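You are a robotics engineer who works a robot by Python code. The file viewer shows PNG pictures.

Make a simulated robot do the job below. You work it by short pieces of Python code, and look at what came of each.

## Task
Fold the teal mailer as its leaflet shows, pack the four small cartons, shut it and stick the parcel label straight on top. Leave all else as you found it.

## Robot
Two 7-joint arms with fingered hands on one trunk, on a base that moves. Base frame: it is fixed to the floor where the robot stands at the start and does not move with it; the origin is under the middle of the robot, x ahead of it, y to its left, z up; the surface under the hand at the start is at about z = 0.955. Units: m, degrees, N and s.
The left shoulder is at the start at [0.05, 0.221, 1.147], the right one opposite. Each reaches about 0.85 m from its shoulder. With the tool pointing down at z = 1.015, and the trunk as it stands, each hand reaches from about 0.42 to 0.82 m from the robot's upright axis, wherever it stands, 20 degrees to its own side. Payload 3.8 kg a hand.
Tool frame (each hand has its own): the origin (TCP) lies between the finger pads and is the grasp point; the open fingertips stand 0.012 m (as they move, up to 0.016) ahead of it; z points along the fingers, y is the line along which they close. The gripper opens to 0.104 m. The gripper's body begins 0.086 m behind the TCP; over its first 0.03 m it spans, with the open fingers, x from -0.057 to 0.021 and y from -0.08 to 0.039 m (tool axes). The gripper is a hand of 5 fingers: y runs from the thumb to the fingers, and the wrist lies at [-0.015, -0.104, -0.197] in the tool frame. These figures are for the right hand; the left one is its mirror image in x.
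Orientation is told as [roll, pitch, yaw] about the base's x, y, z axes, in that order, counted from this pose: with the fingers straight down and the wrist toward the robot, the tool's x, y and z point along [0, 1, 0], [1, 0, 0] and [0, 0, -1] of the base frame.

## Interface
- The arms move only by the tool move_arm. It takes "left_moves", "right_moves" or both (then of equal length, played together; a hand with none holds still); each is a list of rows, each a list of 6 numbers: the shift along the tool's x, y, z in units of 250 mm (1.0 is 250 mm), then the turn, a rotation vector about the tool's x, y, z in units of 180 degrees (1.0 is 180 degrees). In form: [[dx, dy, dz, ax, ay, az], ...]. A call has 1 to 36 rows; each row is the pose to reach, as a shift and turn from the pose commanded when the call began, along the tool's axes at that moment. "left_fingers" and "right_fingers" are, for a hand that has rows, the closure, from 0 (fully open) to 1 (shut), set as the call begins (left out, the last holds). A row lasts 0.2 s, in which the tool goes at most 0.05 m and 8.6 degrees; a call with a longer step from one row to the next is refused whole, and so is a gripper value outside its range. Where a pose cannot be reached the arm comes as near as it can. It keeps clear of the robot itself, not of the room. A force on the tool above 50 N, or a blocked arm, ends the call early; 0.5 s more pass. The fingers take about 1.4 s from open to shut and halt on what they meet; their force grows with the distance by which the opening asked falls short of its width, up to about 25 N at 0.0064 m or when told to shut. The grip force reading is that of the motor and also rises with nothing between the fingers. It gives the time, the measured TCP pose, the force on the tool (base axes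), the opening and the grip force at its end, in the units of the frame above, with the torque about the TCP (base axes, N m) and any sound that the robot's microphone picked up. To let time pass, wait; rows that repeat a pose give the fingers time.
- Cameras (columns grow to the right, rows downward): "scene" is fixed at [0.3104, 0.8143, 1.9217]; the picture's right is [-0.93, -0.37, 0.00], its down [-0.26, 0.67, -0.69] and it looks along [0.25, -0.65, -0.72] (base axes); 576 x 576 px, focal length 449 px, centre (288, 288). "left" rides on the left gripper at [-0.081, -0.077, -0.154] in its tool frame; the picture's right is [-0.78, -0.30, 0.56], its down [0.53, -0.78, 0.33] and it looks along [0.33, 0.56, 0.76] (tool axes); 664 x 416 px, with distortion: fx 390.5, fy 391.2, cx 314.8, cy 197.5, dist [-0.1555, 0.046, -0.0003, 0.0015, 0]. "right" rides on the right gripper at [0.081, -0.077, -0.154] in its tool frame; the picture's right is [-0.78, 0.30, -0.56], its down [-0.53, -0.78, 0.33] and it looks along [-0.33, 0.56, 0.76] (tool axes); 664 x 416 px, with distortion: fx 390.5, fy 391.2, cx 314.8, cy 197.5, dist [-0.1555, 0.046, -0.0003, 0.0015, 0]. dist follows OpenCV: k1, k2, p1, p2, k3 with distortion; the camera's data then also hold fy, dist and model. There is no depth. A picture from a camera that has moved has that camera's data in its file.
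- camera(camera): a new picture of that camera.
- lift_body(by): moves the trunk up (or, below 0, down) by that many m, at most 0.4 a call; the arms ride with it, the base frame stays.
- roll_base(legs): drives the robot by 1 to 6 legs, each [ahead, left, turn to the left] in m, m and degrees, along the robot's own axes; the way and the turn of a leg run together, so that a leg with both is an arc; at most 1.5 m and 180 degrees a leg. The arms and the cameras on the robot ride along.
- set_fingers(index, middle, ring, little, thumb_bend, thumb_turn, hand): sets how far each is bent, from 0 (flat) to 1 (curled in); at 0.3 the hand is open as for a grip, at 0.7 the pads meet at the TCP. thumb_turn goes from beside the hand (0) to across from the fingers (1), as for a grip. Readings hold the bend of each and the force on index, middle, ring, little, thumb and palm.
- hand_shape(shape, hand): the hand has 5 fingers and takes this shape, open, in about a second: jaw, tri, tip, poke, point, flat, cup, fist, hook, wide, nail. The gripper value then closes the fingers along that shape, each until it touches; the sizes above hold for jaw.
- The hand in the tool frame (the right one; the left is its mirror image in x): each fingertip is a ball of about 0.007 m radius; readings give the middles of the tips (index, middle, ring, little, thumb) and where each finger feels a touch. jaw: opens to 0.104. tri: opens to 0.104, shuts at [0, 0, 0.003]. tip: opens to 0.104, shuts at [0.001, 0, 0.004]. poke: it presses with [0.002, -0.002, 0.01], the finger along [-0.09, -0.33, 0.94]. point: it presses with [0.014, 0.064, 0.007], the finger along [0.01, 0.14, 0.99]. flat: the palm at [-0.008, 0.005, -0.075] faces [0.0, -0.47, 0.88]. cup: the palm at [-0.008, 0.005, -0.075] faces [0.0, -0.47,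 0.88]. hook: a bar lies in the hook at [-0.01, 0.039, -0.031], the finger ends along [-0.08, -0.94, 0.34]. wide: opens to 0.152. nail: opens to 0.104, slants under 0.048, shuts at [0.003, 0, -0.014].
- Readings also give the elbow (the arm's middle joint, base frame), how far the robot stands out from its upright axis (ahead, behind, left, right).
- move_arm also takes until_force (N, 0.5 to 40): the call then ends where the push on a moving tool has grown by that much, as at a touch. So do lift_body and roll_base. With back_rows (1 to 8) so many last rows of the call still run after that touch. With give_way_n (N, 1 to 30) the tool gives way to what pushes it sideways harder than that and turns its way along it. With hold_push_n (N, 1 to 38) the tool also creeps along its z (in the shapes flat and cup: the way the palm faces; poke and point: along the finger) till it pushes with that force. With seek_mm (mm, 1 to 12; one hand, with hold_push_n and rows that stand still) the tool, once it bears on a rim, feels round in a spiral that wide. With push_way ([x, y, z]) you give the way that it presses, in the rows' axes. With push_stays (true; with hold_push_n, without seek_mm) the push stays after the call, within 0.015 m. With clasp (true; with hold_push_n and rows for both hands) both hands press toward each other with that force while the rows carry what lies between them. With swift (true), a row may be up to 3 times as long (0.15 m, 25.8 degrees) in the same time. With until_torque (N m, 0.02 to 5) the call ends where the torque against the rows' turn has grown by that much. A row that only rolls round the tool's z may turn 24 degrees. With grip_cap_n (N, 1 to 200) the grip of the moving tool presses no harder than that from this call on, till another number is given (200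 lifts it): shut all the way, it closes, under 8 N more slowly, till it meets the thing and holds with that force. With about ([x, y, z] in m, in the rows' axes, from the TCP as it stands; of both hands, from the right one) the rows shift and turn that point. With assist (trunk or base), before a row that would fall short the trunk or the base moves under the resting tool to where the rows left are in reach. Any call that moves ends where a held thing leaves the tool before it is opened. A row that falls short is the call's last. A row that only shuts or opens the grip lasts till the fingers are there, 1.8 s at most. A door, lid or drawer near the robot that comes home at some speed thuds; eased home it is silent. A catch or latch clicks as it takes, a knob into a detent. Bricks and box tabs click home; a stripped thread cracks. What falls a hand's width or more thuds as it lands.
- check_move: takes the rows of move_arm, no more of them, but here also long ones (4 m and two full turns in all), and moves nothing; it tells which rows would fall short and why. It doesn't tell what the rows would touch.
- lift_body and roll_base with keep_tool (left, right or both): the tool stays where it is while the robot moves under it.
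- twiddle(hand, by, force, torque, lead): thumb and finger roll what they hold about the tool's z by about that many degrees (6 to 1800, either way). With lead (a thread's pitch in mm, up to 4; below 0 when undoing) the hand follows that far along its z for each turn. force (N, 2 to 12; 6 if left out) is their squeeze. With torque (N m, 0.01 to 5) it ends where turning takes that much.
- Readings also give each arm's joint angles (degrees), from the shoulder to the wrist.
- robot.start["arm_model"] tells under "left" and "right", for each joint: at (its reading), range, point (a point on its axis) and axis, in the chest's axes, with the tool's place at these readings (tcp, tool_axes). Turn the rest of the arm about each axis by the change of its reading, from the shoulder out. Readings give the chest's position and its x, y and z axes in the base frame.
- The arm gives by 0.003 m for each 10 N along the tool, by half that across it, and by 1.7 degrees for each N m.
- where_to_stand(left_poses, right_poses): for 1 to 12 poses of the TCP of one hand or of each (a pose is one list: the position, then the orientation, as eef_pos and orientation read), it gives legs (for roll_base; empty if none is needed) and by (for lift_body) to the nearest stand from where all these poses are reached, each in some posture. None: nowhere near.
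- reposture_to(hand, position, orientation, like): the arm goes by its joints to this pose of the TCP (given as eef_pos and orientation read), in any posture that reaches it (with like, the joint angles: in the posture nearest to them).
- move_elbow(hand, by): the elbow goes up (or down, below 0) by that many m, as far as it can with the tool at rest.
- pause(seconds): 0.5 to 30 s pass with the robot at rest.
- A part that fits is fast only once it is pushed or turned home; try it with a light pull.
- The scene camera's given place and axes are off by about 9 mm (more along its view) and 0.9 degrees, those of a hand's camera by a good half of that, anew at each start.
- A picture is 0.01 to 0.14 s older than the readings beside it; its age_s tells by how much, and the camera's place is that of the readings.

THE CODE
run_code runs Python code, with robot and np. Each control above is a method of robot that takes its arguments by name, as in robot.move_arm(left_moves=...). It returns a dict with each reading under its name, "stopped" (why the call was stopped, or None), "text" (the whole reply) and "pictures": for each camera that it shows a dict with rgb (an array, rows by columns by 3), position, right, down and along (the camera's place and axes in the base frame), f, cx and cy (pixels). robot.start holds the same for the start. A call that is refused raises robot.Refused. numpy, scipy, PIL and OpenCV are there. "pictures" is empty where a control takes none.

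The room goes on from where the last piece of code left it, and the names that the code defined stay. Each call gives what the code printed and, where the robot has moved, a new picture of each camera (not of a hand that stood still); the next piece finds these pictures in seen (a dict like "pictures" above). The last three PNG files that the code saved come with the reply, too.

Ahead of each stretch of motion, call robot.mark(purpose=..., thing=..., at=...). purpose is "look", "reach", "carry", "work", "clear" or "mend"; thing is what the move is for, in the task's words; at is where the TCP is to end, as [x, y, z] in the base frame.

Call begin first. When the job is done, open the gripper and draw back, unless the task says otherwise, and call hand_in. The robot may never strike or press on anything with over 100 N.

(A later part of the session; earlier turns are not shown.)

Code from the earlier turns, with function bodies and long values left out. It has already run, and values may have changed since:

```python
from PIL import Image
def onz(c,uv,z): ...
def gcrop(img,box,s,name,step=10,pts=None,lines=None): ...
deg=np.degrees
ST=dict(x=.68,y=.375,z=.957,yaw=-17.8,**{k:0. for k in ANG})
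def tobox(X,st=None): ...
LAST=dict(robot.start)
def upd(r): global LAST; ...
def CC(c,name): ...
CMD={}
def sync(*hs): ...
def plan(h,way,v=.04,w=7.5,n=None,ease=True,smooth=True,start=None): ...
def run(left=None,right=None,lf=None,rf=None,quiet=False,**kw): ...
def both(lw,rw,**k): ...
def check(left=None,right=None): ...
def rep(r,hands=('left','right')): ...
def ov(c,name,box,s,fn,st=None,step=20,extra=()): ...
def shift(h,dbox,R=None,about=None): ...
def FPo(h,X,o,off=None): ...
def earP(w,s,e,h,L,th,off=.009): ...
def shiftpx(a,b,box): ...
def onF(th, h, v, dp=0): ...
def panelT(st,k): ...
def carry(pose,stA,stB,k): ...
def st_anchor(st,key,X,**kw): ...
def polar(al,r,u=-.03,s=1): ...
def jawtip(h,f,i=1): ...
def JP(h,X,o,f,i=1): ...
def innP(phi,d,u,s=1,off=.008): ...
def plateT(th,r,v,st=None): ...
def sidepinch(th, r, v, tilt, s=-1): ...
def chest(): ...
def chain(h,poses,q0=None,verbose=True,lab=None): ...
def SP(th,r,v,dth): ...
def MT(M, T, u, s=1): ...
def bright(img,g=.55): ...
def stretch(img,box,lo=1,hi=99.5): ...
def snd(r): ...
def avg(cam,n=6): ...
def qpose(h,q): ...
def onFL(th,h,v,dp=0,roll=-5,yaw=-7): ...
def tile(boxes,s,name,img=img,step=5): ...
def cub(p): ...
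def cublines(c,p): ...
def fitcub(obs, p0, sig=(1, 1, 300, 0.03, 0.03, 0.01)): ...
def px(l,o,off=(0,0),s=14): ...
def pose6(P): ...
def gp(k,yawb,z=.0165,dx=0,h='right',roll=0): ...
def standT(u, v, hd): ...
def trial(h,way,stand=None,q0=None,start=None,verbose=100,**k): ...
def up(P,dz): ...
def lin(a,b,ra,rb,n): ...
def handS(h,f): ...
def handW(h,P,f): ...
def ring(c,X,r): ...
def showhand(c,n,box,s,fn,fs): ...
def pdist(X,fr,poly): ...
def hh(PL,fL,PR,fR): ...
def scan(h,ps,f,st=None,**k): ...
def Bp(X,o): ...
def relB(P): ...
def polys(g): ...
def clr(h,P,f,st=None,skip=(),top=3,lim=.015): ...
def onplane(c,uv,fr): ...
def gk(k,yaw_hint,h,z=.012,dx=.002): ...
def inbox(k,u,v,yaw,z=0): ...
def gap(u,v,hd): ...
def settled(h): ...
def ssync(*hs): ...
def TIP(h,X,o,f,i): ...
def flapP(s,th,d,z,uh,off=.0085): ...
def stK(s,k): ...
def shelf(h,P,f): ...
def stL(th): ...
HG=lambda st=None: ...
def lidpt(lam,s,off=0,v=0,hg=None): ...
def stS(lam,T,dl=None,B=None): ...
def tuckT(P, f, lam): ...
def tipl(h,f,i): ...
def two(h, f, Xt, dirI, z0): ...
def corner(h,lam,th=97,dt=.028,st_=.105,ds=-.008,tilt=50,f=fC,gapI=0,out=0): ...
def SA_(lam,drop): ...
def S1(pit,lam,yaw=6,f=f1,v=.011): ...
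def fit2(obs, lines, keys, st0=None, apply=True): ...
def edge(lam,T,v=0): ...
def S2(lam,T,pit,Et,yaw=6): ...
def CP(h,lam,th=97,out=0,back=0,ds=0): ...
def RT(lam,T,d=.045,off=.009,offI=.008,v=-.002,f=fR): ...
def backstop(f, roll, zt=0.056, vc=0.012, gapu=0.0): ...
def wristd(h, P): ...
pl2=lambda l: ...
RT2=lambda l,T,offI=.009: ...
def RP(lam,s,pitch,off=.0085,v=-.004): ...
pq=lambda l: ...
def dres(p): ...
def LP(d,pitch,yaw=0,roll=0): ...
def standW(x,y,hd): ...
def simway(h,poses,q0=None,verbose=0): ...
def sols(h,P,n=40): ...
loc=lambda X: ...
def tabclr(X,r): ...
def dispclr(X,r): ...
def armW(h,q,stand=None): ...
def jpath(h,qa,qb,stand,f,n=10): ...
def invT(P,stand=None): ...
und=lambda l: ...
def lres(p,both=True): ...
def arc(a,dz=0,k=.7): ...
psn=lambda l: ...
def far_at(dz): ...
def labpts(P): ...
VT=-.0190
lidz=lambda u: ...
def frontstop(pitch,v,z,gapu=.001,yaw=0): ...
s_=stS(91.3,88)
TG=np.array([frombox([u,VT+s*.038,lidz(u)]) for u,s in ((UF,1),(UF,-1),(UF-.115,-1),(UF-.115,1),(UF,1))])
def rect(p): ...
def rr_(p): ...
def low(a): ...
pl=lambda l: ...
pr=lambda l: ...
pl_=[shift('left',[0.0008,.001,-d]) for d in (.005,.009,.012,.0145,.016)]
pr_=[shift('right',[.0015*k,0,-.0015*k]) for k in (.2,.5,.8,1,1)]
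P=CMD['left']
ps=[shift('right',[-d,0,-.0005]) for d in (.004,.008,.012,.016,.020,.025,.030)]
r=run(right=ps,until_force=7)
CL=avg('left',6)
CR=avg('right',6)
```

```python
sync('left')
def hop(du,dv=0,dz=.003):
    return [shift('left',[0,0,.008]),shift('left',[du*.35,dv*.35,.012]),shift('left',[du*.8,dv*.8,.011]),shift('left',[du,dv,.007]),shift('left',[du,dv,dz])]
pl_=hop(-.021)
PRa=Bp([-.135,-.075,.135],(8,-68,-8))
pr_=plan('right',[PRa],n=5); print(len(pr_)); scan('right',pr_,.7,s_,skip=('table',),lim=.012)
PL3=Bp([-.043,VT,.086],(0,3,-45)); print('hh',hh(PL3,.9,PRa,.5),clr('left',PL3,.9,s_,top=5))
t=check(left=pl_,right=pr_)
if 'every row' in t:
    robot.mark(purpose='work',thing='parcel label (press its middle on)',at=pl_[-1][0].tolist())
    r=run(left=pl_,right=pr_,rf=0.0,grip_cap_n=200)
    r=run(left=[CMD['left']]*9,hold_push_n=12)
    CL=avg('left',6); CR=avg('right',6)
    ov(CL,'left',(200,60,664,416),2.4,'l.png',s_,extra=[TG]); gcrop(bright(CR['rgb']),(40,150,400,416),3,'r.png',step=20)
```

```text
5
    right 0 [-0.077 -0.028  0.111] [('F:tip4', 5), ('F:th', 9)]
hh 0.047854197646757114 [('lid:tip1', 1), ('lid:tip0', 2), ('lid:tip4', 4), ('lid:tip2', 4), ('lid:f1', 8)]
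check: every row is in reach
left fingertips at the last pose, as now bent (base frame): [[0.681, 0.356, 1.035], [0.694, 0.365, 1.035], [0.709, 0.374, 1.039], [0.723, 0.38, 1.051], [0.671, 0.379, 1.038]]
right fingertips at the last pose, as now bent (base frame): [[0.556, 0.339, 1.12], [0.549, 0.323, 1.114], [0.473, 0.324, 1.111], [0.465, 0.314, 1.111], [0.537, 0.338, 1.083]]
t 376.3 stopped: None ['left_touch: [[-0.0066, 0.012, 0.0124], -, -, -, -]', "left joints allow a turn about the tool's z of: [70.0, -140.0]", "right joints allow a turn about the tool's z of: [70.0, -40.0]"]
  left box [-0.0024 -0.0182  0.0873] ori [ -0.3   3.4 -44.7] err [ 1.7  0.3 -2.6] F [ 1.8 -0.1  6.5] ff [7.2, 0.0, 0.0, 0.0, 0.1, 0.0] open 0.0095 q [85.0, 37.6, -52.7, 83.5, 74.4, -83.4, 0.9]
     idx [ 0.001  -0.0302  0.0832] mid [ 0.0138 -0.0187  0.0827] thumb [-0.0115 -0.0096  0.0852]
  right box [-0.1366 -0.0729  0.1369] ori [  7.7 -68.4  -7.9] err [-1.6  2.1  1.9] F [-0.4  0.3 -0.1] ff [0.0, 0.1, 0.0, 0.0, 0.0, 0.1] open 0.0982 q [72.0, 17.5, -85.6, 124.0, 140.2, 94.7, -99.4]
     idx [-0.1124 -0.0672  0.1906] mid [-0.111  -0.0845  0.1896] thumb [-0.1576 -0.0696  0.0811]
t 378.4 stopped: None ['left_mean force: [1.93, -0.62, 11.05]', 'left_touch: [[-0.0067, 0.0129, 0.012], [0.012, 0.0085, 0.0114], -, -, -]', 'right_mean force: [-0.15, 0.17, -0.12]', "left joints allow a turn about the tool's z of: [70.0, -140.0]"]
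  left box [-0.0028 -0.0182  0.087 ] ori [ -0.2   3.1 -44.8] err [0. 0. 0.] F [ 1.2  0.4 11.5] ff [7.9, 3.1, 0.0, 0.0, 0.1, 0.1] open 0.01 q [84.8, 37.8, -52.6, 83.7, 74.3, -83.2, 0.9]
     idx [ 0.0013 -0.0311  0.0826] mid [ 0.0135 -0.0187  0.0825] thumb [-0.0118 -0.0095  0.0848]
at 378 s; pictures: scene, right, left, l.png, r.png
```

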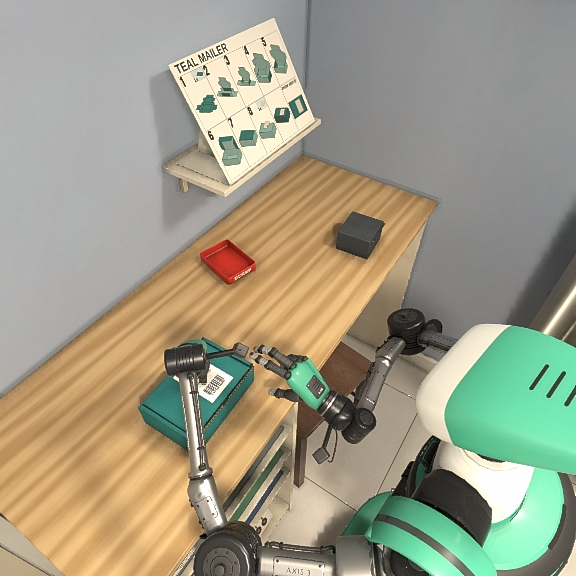

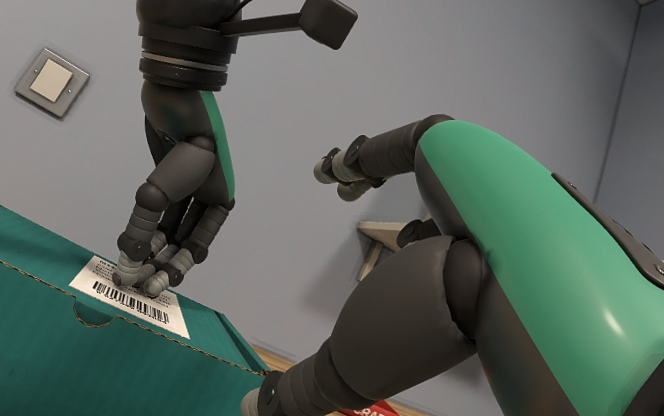

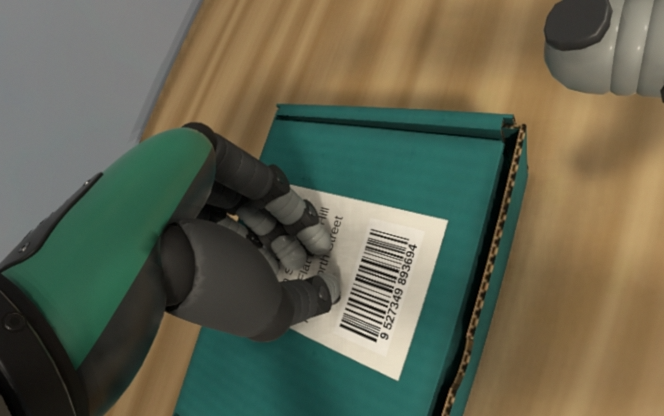

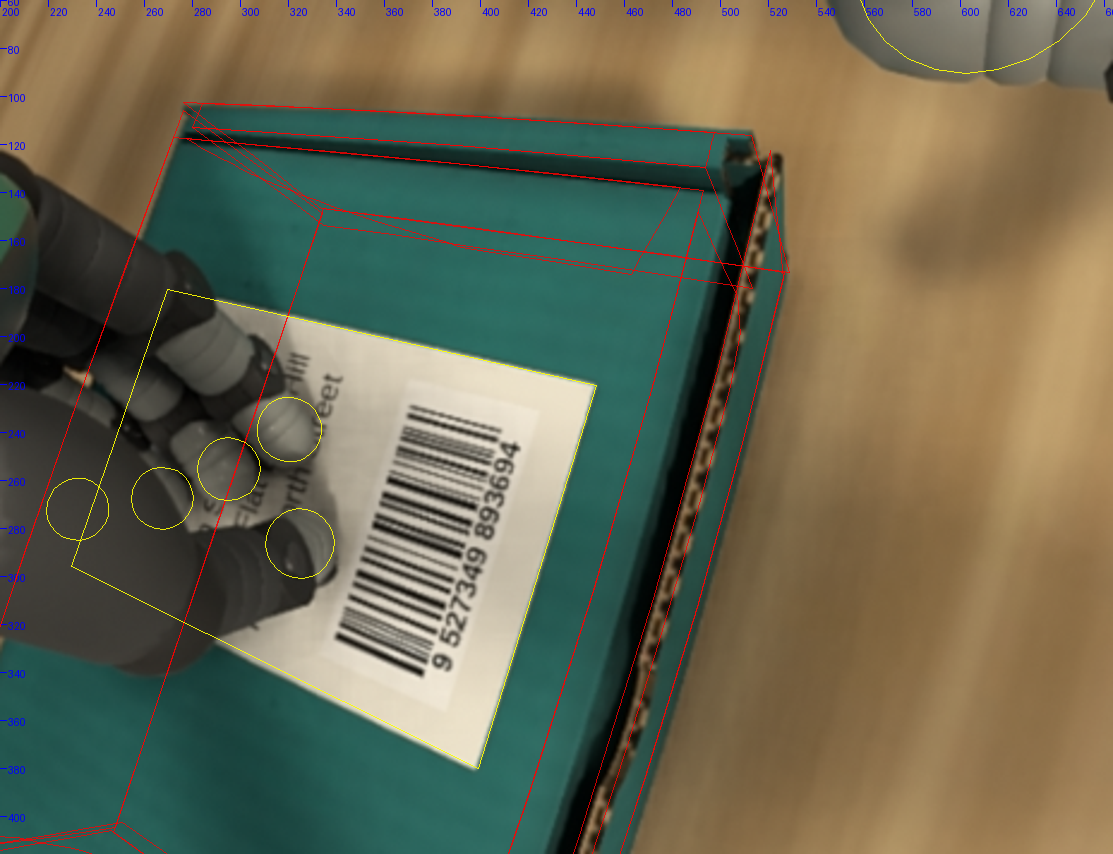

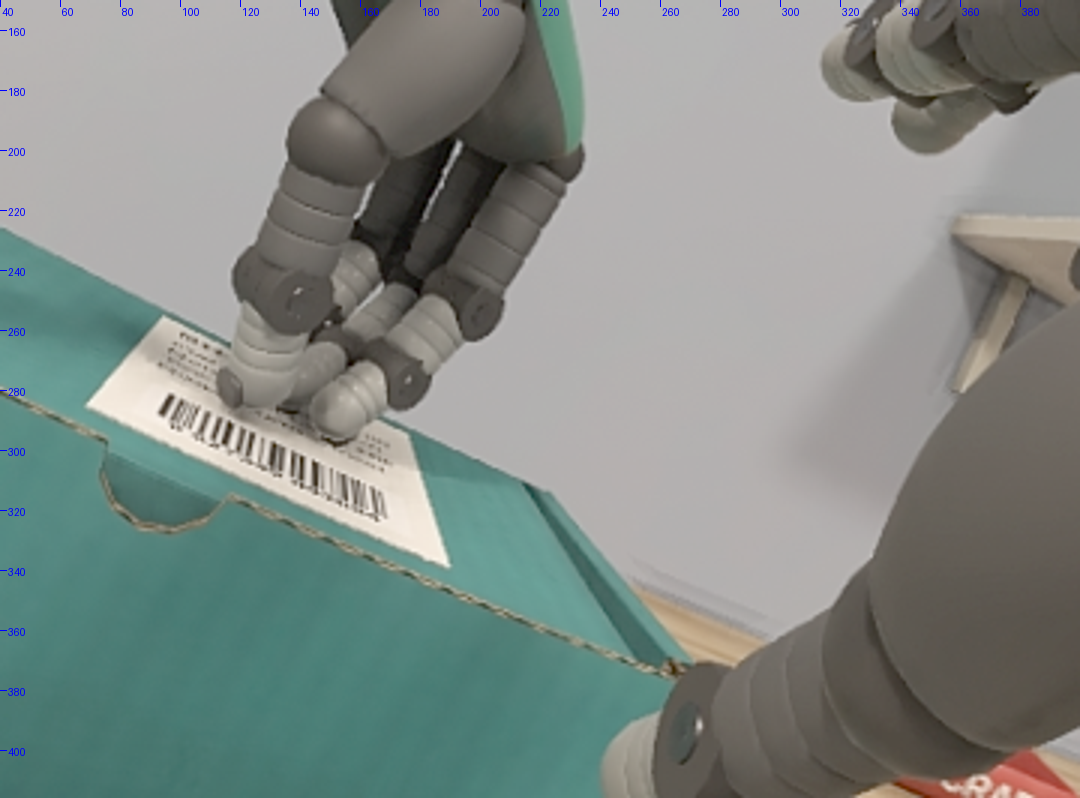

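```python
pl_=hop(-.040,0,.0035)
print([round(hh(P,.9,CMD['right'],0),3) for P in pl_])
t=check(left=pl_)
if 'every row' in t:
    robot.mark(purpose='work',thing='parcel label (press its near end on)',at=pl_[-1][0].tolist())
    r=run(left=pl_)
    r=run(left=[CMD['left']]*10,hold_push_n=12)
    CL=avg('left',6); CR=avg('right',6)
    ov(CL,'left',(160,60,664,416),2.2,'l.png',s_,extra=[TG]); gcrop(bright(CR['rgb']),(20,150,380,416),3,'r.png',step=20)
```

```text
[0.053, 0.051, 0.048, 0.045, 0.043]
check: every row is in reach
left fingertips at the last pose, as now bent (base frame): [[0.641, 0.362, 1.035], [0.654, 0.371, 1.035], [0.669, 0.38, 1.038], [0.683, 0.387, 1.05], [0.631, 0.386, 1.037]]
t 379.9 stopped: None ['left_touch: [[-0.0054, 0.013, 0.0116], -, -, -, -]', "left joints allow a turn about the tool's z of: [90.0, -150.0]"]
  left box [-0.0437 -0.02    0.0866] ori [ -0.3   3.7 -44.6] err [-0.9 -1.8 -3.9] F [ 0.7 -0.5  3.8] ff [3.8, 0.0, 0.0, 0.0, 0.0, 0.0] open 0.0093 q [82.0, 42.5, -51.2, 95.0, 75.0, -85.0, 7.1]
     idx [-0.0396 -0.0329  0.0821] mid [-0.0275 -0.0205  0.082 ] thumb [-0.0528 -0.0114  0.0845]
t 382.3 stopped: None ['left_mean force: [1.54, -0.94, 10.9]', 'left_touch: [[-0.0068, 0.0129, 0.0121], [0.0118, 0.0087, 0.0106], -, -, -]', 'right_mean force: [-0.02, 0.11, 0.12]', "left joints allow a turn about the tool's z of: [90.0, -160.0]"]
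  left box [-0.0447 -0.0185  0.0858] ori [ -0.2   3.2 -44.8] err [0. 0. 0.] F [ 0.2  1.  11.5] ff [5.6, 5.2, 0.0, 0.0, 0.0, 0.0] open 0.01 q [81.6, 42.7, -51.0, 95.5, 74.8, -84.5, 7.2]
     idx [-0.0406 -0.0314  0.0814] mid [-0.0284 -0.019   0.0813] thumb [-0.0537 -0.0098  0.0836]
at 382 s; pictures: scene, left, l.png, r.png
```

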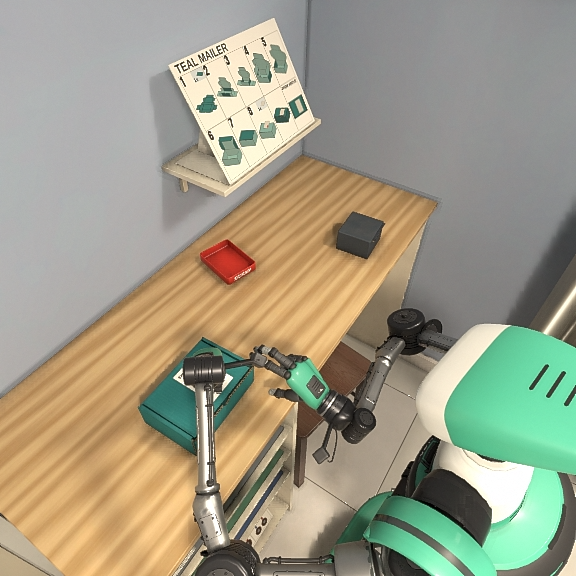

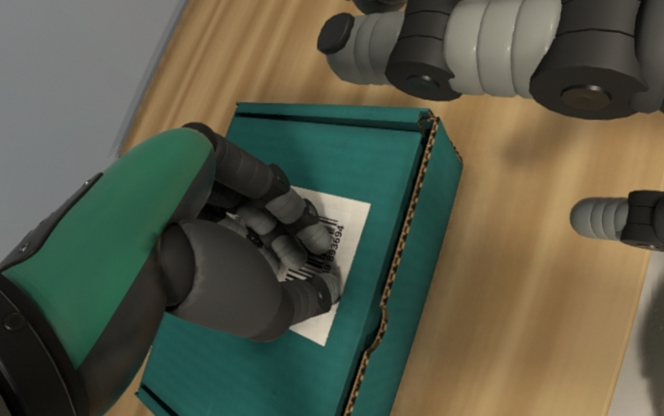

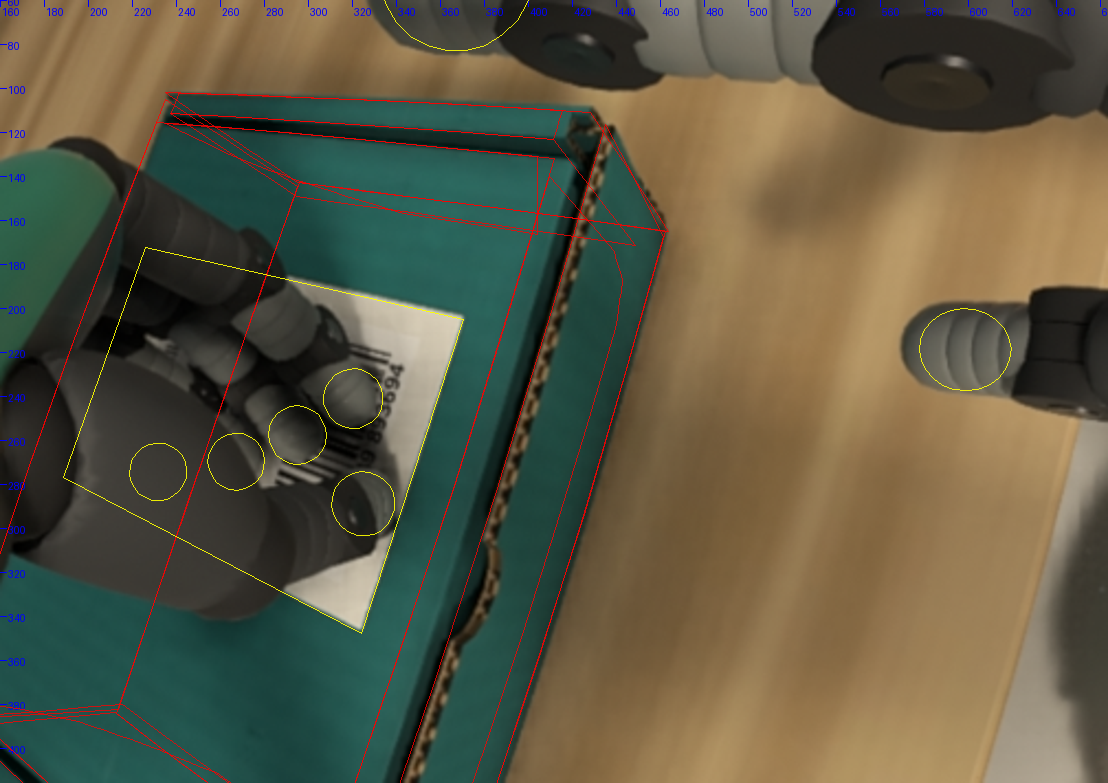

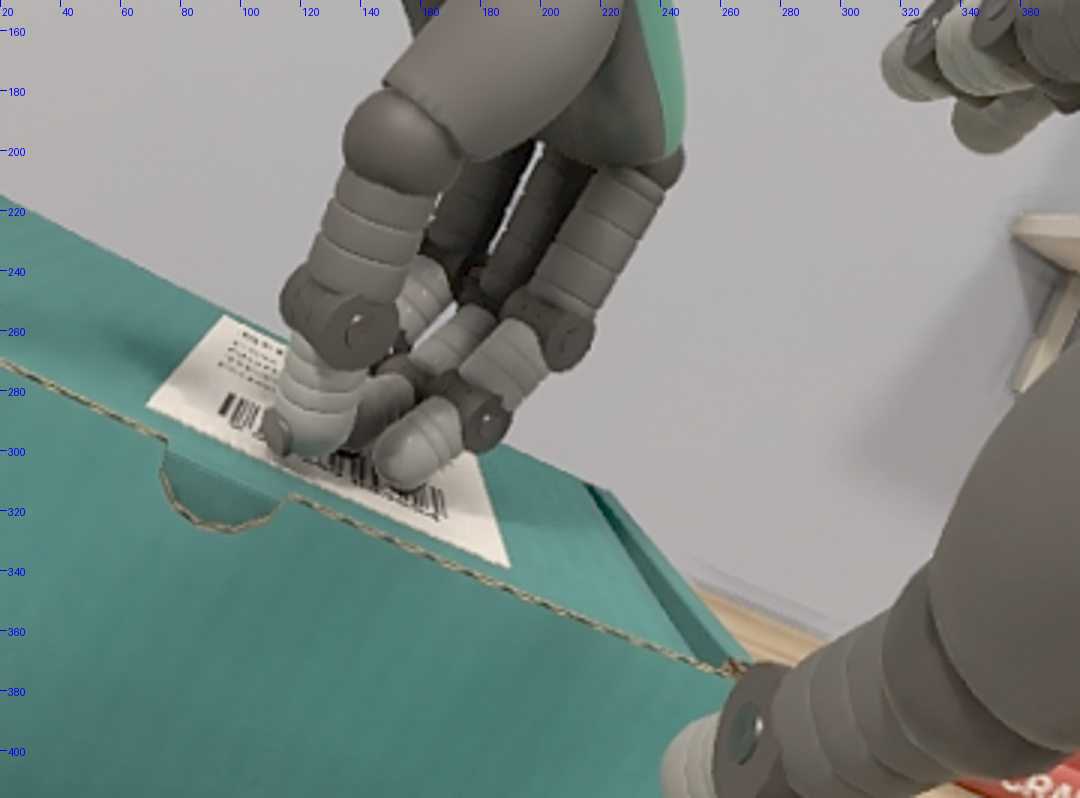

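```python
du=.081
pl_=[shift('left',[0,0,.008]),shift('left',[du*.2,0,.015]),shift('left',[du*.55,0,.018]),shift('left',[du*.88,0,.015]),shift('left',[du,0,.010]),shift('left',[du,0,.006])]
t=check(left=pl_)
if 'every row' in t:
    robot.mark(purpose='work',thing='parcel label (press its far end on)',at=pl_[-1][0].tolist())
    r=run(left=pl_)
    r=run(left=[CMD['left']]*10,hold_push_n=12)
    CL=avg('left',6); CR=avg('right',8)
    ov(CL,'left',(200,60,664,416),2.4,'l.png',s_,extra=[TG]); gcrop(bright(CR['rgb']),(40,210,240,380),5.5,'r.png',step=20)
```

```text
check: every row is in reach
left fingertips at the last pose, as now bent (base frame): [[0.72, 0.347, 1.036], [0.734, 0.357, 1.036], [0.748, 0.366, 1.039], [0.762, 0.372, 1.051], [0.71, 0.371, 1.038]]
t 384.0 stopped: None ['left_touch: [[-0.0071, 0.0113, 0.0123], [0.0132, 0.0091, 0.0112], -, -, -]', "left joints allow a turn about the tool's z of: [40.0, -120.0]"]
  left box [ 0.0376 -0.0205  0.0877] ori [ -0.3   3.6 -44.7] err [ 1.2 -2.  -4.1] F [ 0.1 -0.7  5.1] ff [3.9, 1.7, 0.1, 0.0, 0.0, 0.0] open 0.0102 q [87.8, 30.9, -52.4, 69.7, 72.8, -82.9, -6.3]
     idx [ 0.0408 -0.0325  0.0845] mid [ 0.0534 -0.0209  0.084 ] thumb [ 0.0285 -0.0118  0.0856]
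t 386.3 stopped: None ['left_mean force: [0.62, 0.11, 11.28]', 'left_touch: [[-0.0072, 0.0133, 0.0126], [0.0099, 0.0099, 0.0118], -, -, -]', 'right_mean force: [-0.11, 0.03, 0.08]', "left joints allow a turn about the tool's z of: [40.0, -120.0]"]
  left box [ 0.0365 -0.0196  0.0879] ori [ -0.1   3.  -44.7] err [0. 0. 0.] F [-0.4  0.9 12.5] ff [8.8, 4.0, 0.1, 0.0, 0.1, 0.0] open 0.0088 q [87.5, 31.2, -52.2, 70.2, 72.6, -82.5, -6.2]
     idx [ 0.0401 -0.0317  0.0839] mid [ 0.0527 -0.0198  0.0831] thumb [ 0.0275 -0.0109  0.0857]
at 386 s; pictures: scene, left, l.png, r.png
```

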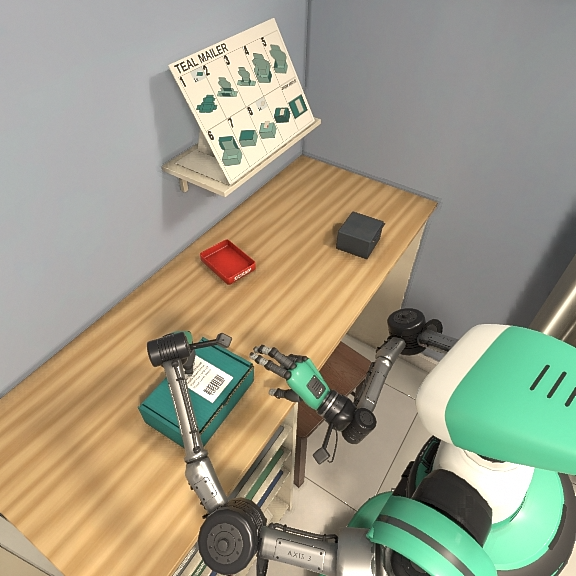

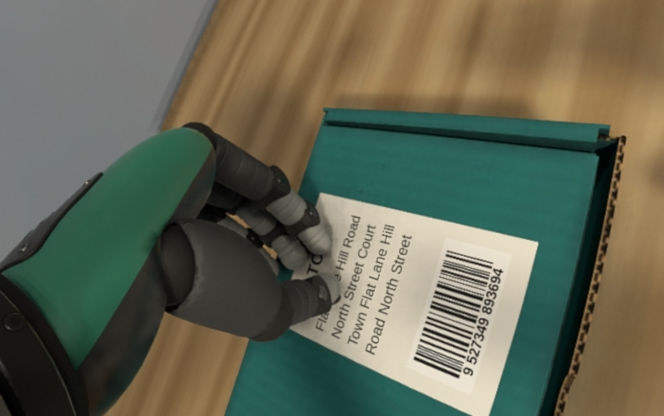

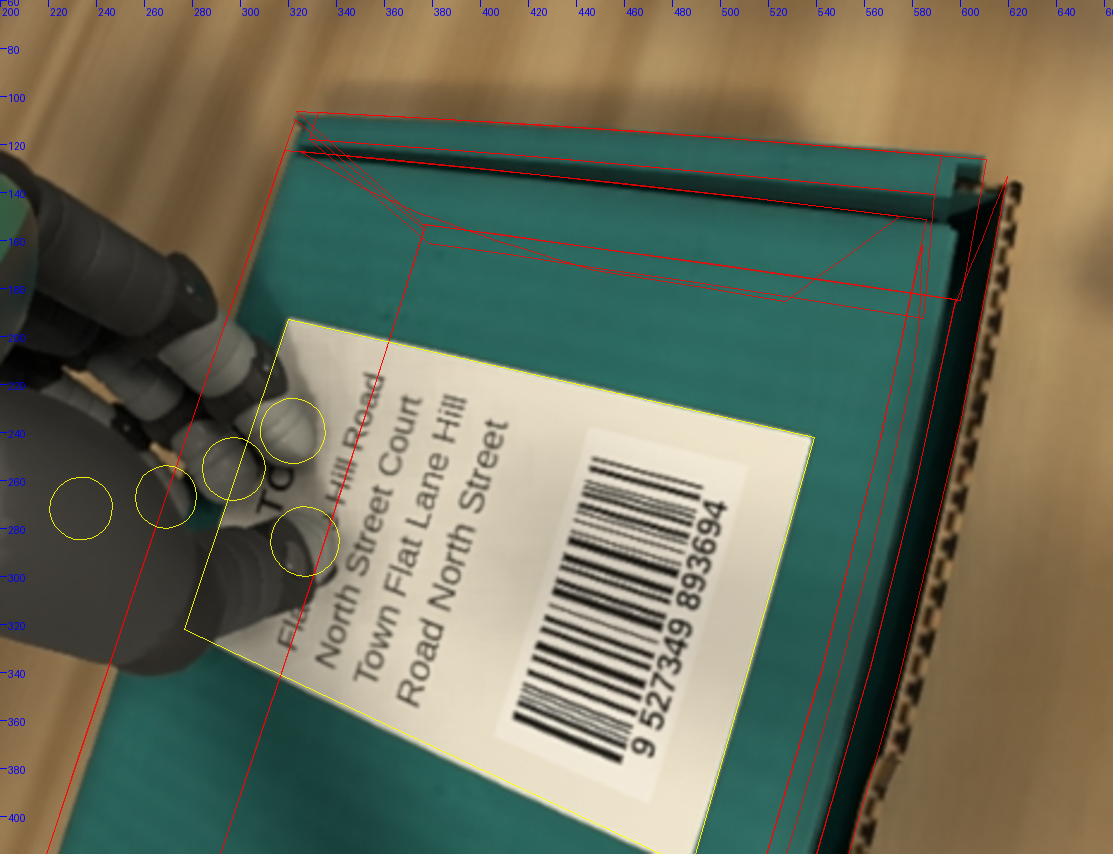

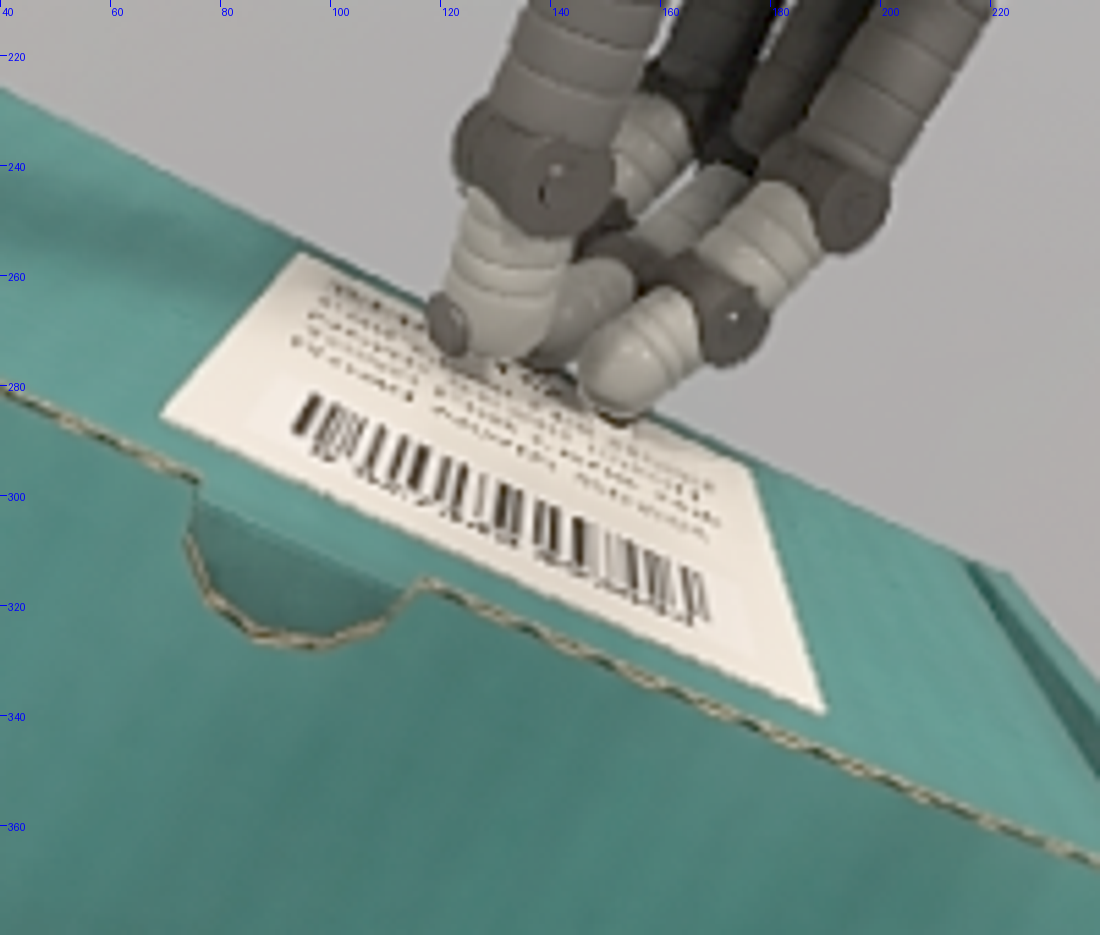

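```python
PLe=Bp([-.085,.205,.215],(0,-8,-40)); PRe=Bp([-.19,-.17,.175],(6,-66,-4))
pl_,pr_=both([shift('left',[-.003,.004,.05]),Bp([-.015,.07,.19],(0,0,-44)),PLe],[PRe],v=.035,w=6)
fs=np.maximum(0,.9-.1*np.arange(1,len(pl_)+1)); scan('left',pl_,fs,s_,lim=.01); print(len(pl_),min(hh(A,f,B,0) for A,B,f in zip(pl_,pr_,fs)))
t=check(left=pl_,right=pr_)
if 'every row' in t:
    robot.mark(purpose='clear',thing='teal mailer',at=PLe[0].tolist())
    r=run(left=pl_,right=pr_,lf=0.0)
    CS=avg('scene',12); CL=avg('left',8); CR=avg('right',8)
    gcrop(CS['rgb'],(120,320,280,470),7,'s.png',step=20); gcrop(bright(CL['rgb']),(0,0,664,416),2,'l.png',step=40); gcrop(bright(CR['rgb']),(0,0,664,416),2,'r.png',step=40)
```

```text
11 0.07342845552903253
check: right hand would fall short: row 9, 10, 11 (row 9: joint 4 at its end (1 is at the shoulder); short by 0.004 m and 0.0 degrees; the last pose is in reach with the trunk moved by 0.05 m; with assist the robot looks for a place from which the rows are in reach)
left fingertips at the last pose, as now bent (base frame): [[0.643, 0.588, 1.164], [0.656, 0.598, 1.164], [0.669, 0.609, 1.168], [0.681, 0.618, 1.18], [0.632, 0.611, 1.162]]
right fingertips at the last pose, as now bent (base frame): [[0.494, 0.257, 1.185], [0.493, 0.239, 1.185], [0.41, 0.237, 1.148], [0.402, 0.226, 1.149], [0.445, 0.26, 1.077]]
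at 386 s; pictures: scene
```

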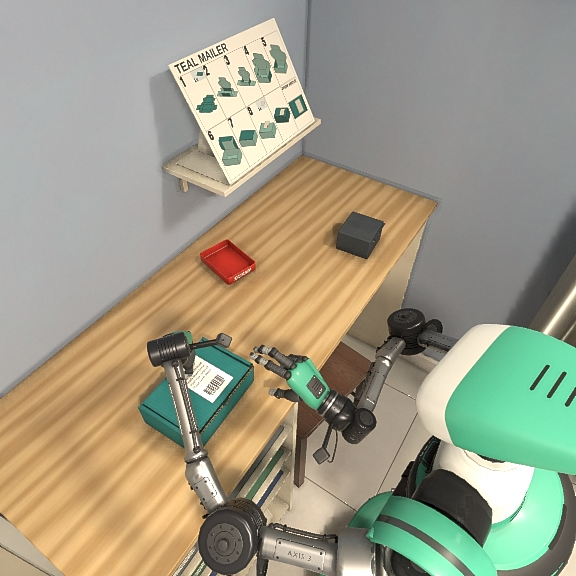

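```python
PRe=Bp([-.160,-.15,.175],(6,-66,-6))
pl_,pr_=both([shift('left',[-.003,.004,.05]),Bp([-.015,.07,.19],(0,0,-44)),PLe],[PRe],v=.035,w=6)
t=check(left=pl_,right=pr_)
if 'every row' in t:
    robot.mark(purpose='clear',thing='teal mailer',at=PLe[0].tolist())
    r=run(left=pl_,right=pr_,lf=0.0)
    CS=avg('scene',12); CL=avg('left',8); CR=avg('right',8)
    gcrop(CS['rgb'],(120,320,280,470),7,'s.png',step=20); gcrop(bright(CL['rgb']),(0,0,664,416),2,'l.png',step=40); gcrop(bright(CR['rgb']),(0,0,664,416),2,'r.png',step=40)
```

```text
check: every row is in reach
left fingertips at the last pose, as now bent (base frame): [[0.643, 0.588, 1.164], [0.656, 0.598, 1.164], [0.669, 0.609, 1.168], [0.681, 0.618, 1.18], [0.632, 0.611, 1.162]]
right fingertips at the last pose, as now bent (base frame): [[0.527, 0.27, 1.185], [0.525, 0.252, 1.185], [0.443, 0.253, 1.148], [0.435, 0.243, 1.149], [0.478, 0.275, 1.077]]
t 389.6 stopped: None ["left joints allow a turn about the tool's z of: [60.0, -160.0]", "right joints allow a turn about the tool's z of: [80.0, -20.0]"]
  left box [-0.0835  0.2054  0.208 ] ori [ -0.   -7.3 -40.1] err [ 1.5  0.4 -7. ] F [ 0.6  0.6 -0.5] ff [0.0, 0.0, 0.1, 0.0, 0.0, 0.0] open 0.1039 q [77.4, 71.6, -28.2, 95.3, 96.2, -88.9, -10.8]
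     idx [-0.042   0.1631  0.2128] mid [-0.0313  0.1753  0.2113] thumb [-0.1279  0.2426  0.1981]
  right box [-0.1609 -0.1467  0.1774] ori [  5.6 -66.4  -5.8] err [-0.9  3.3  2.4] F [-0.4 -0.1  0.3] ff [0.0, 0.0, 0.1, 0.1, 0.0, 0.0] open 0.0982 q [73.6, 32.4, -77.7, 140.3, 150.2, 94.1, -104.0]
     idx [-0.1347 -0.1405  0.2302] mid [-0.1333 -0.1578  0.2292] thumb [-0.1839 -0.1441  0.1224]
at 390 s; pictures: scene, right, left, s.png, l.png, r.png
```

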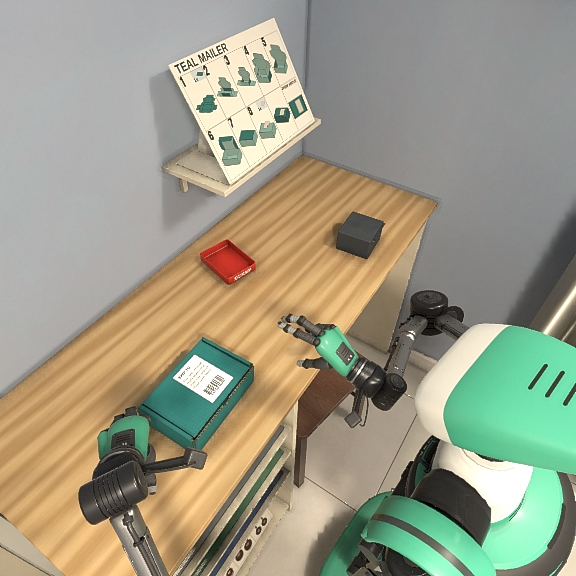

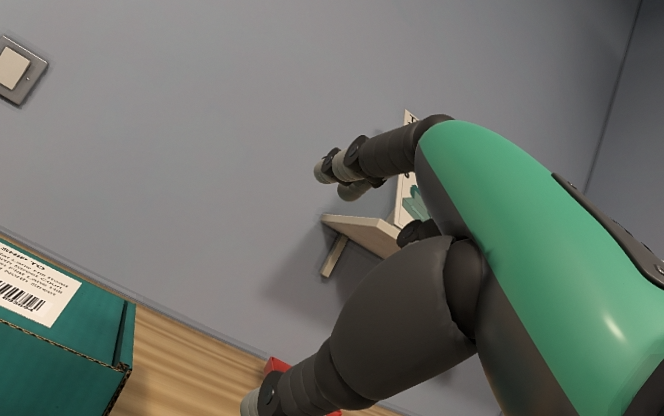

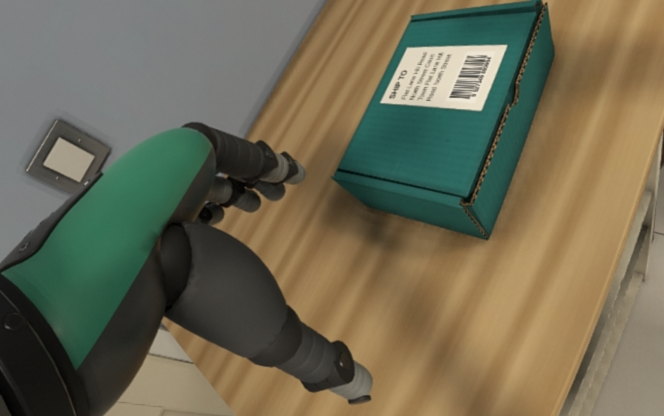

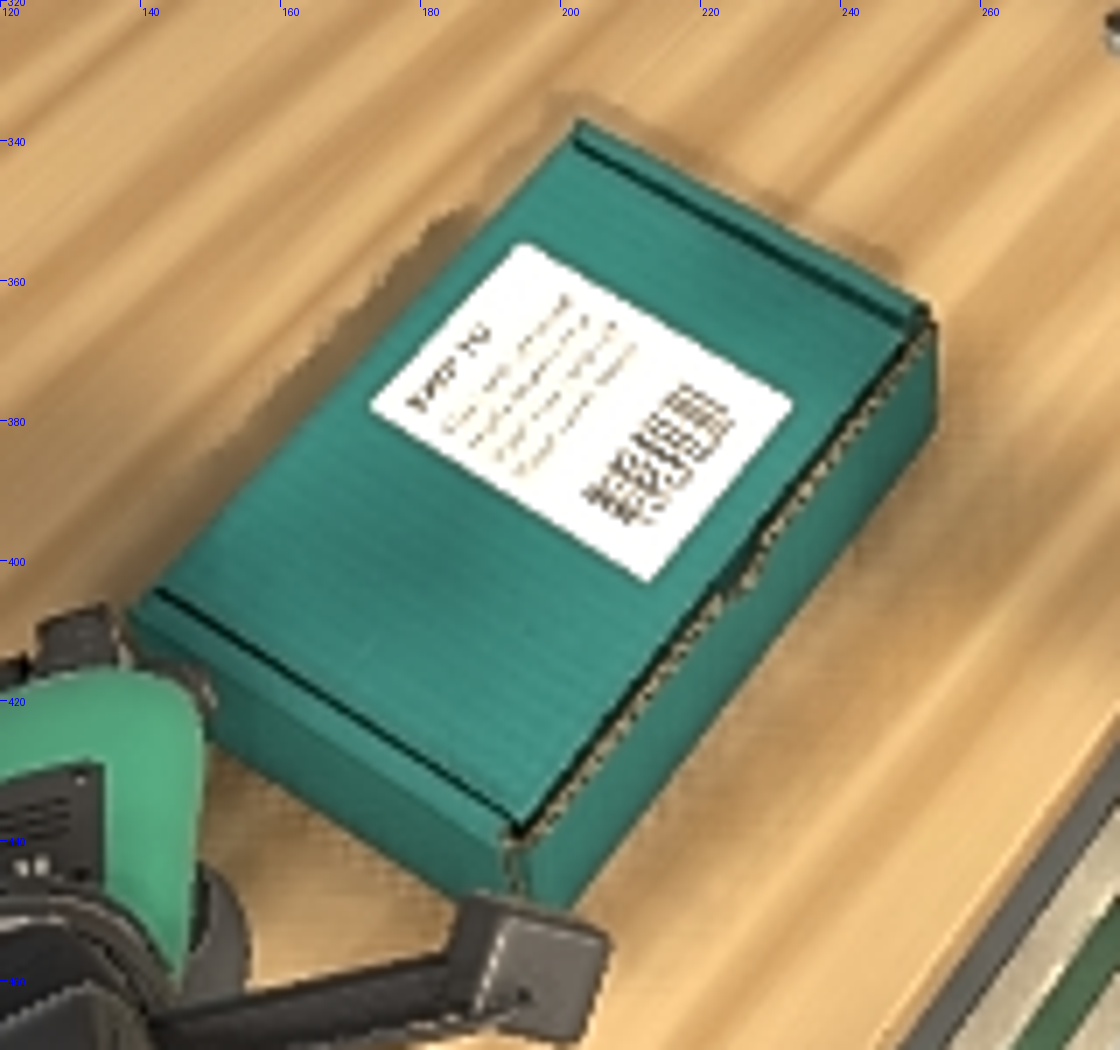

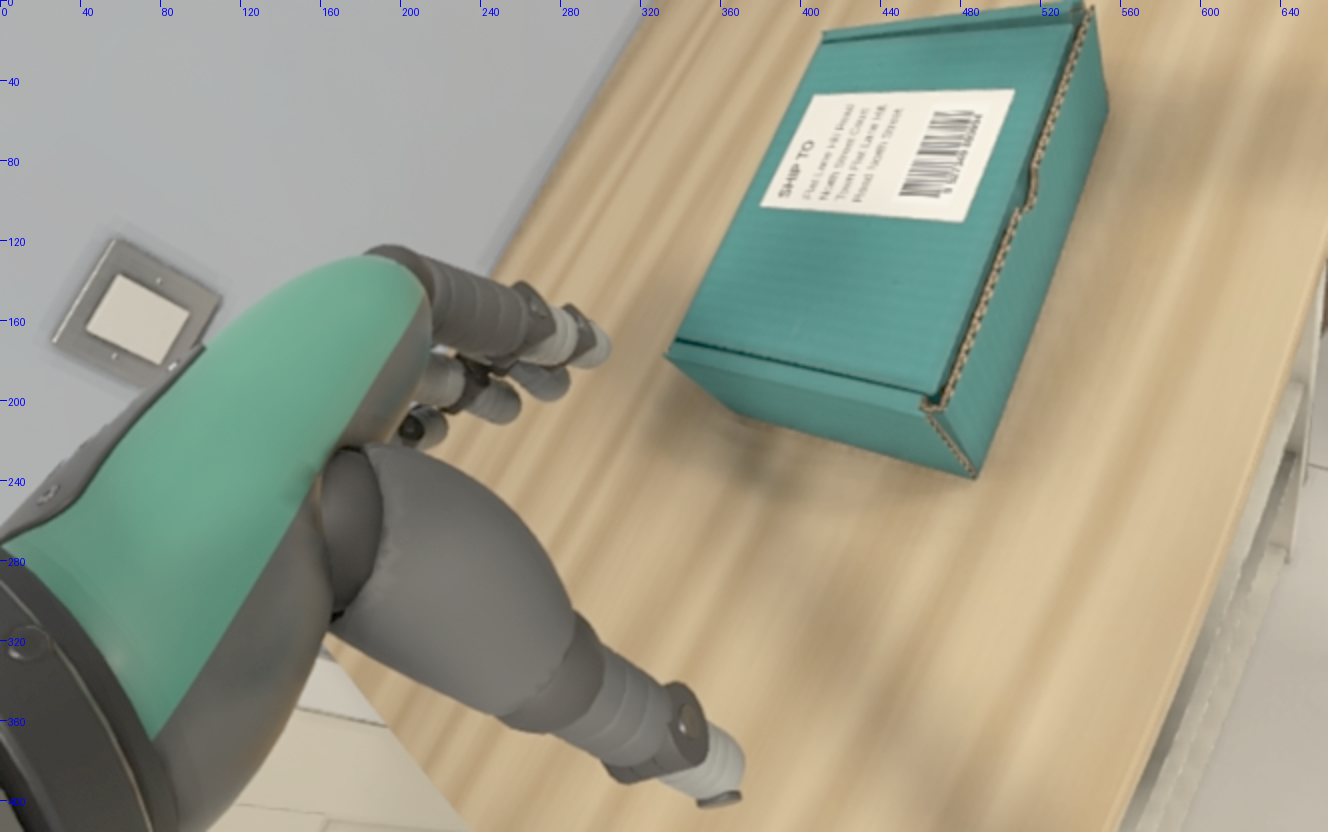

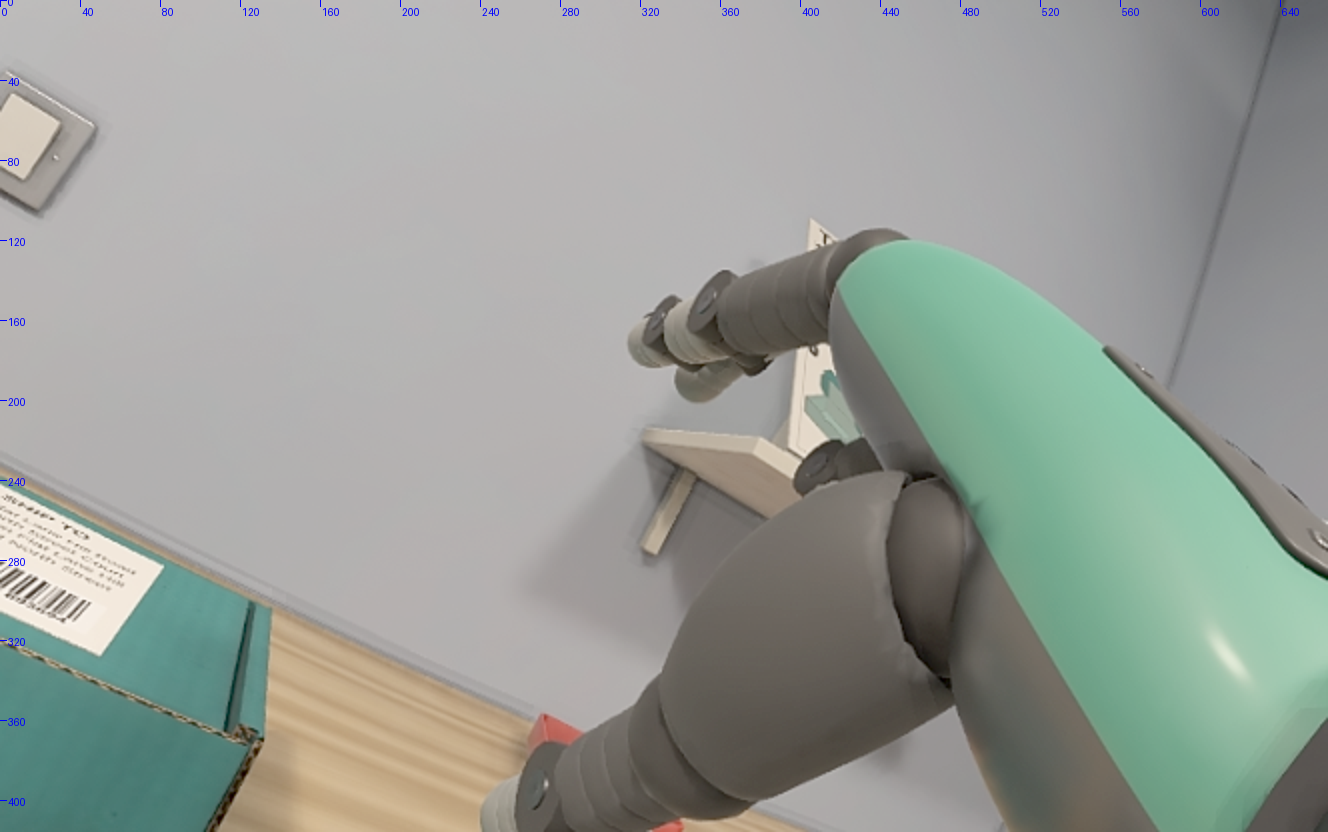

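```python
r=upd(robot.pause(seconds=3)); CS2=avg('scene',12); CL2=avg('left',8)
cl=CC(CL2,'left'); p2=lambda l:px(l,(0,0),s=2)
def onlid(c,uv):
    X=onz(c,uv,ST['z']+.0735)
    for i in range(3): X=np.array([onz(c,[q],ST['z']+lidz(tobox(x)[0])+.0005)[0] for q,x in zip(uv,X)])
    return tobox(X)
Lb=onlid(cl,p2([(760,206),(814,95),(1015,89),(963,221)])); Ld=onlid(cl,p2([(677,338),(822,44),(1071,25),(940,394)])); print(Lb.round(4),Ld.round(4))
ang=lambda X:np.mean([deg(np.arctan2(*(X[0]-X[3])[[1,0]])),deg(np.arctan2(*(X[1]-X[2])[[1,0]])),deg(np.arctan2(-(X[0]-X[1])[0],(X[0]-X[1])[1])),deg(np.arctan2(-(X[3]-X[2])[0],(X[3]-X[2])[1]))])
print('skew %.1f'%(ang(Lb)-ang(Ld)),'offset',(Lb.mean(0)-Ld.mean(0)).round(4))
print('change in 3 s',np.abs(CS2['rgb'].astype(int)-CS['rgb'])[330:450,135:260].max())
S0=robot.start['pictures']['scene']['rgb']
Image.fromarray(np.hstack([S0,CS2['rgb']])).resize((1728,864),Image.BICUBIC).save('s.png')
```

```text
[[ 0.0545  0.0188  0.0752]
 [ 0.0548 -0.0578  0.0752]
 [-0.0596 -0.0571  0.0727]
 [-0.0596  0.019   0.0727]] [[ 0.0659  0.1028  0.0755]
 [ 0.0671 -0.0975  0.0755]
 [-0.075  -0.0968  0.0724]
 [-0.0796  0.101   0.0722]]
skew -0.6 offset [ 0.0029 -0.0217  0.0001]
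change in 3 s 38
at 393 s; pictures: scene, s.png
```

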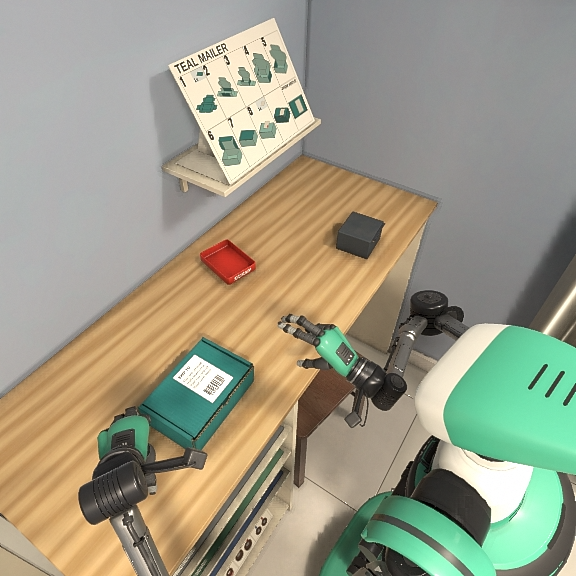

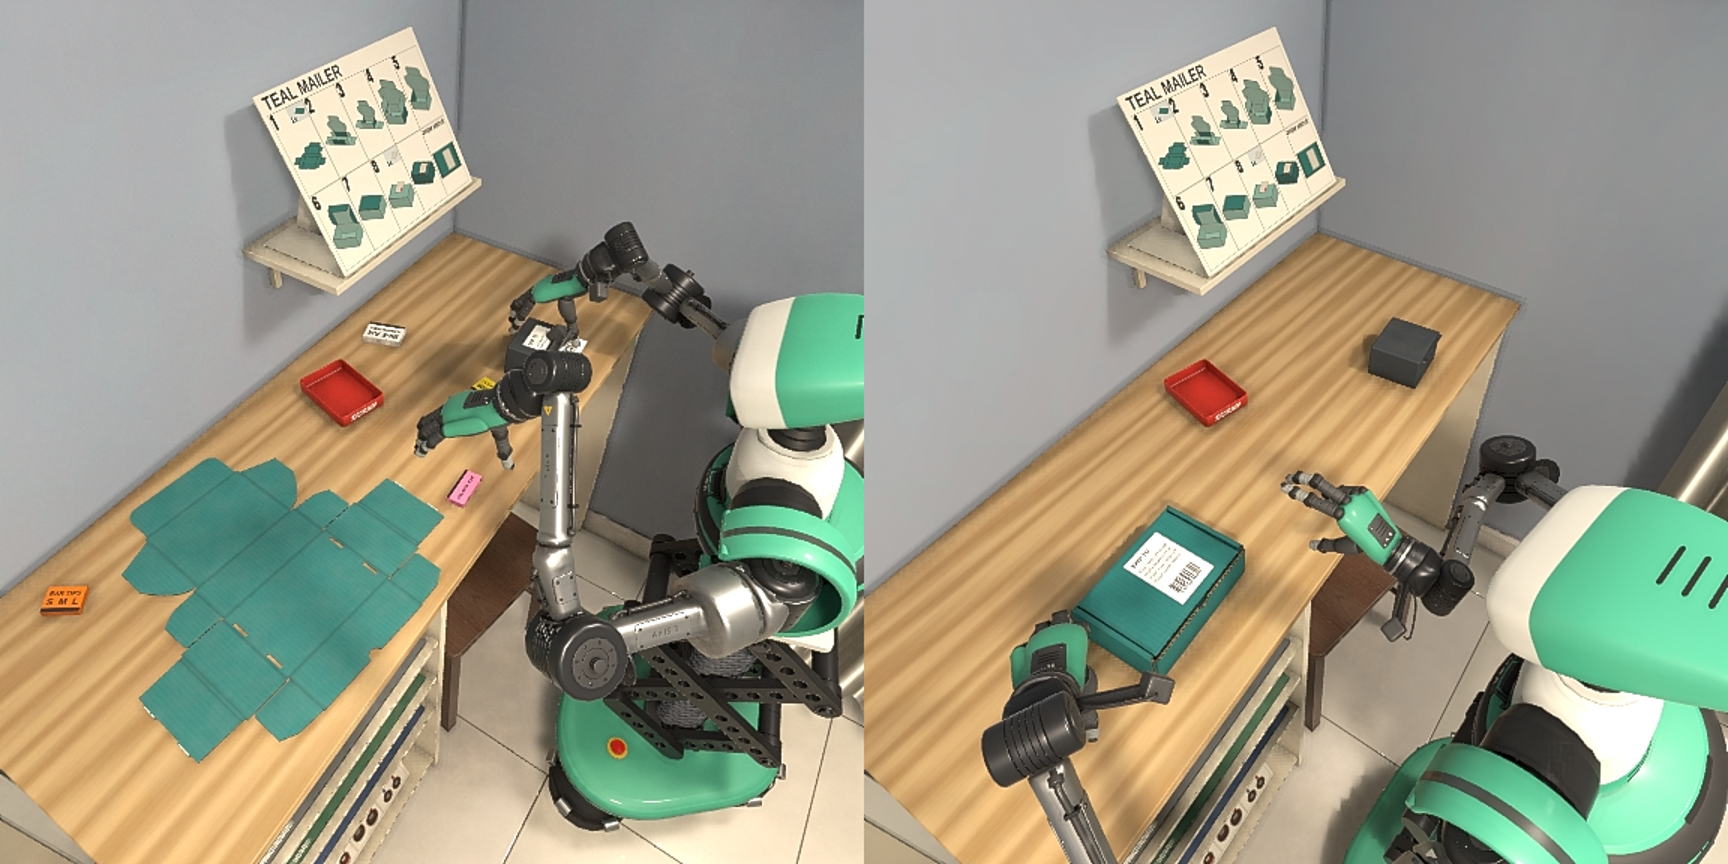

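Request:
hand_in()

```text
Handed in.
```

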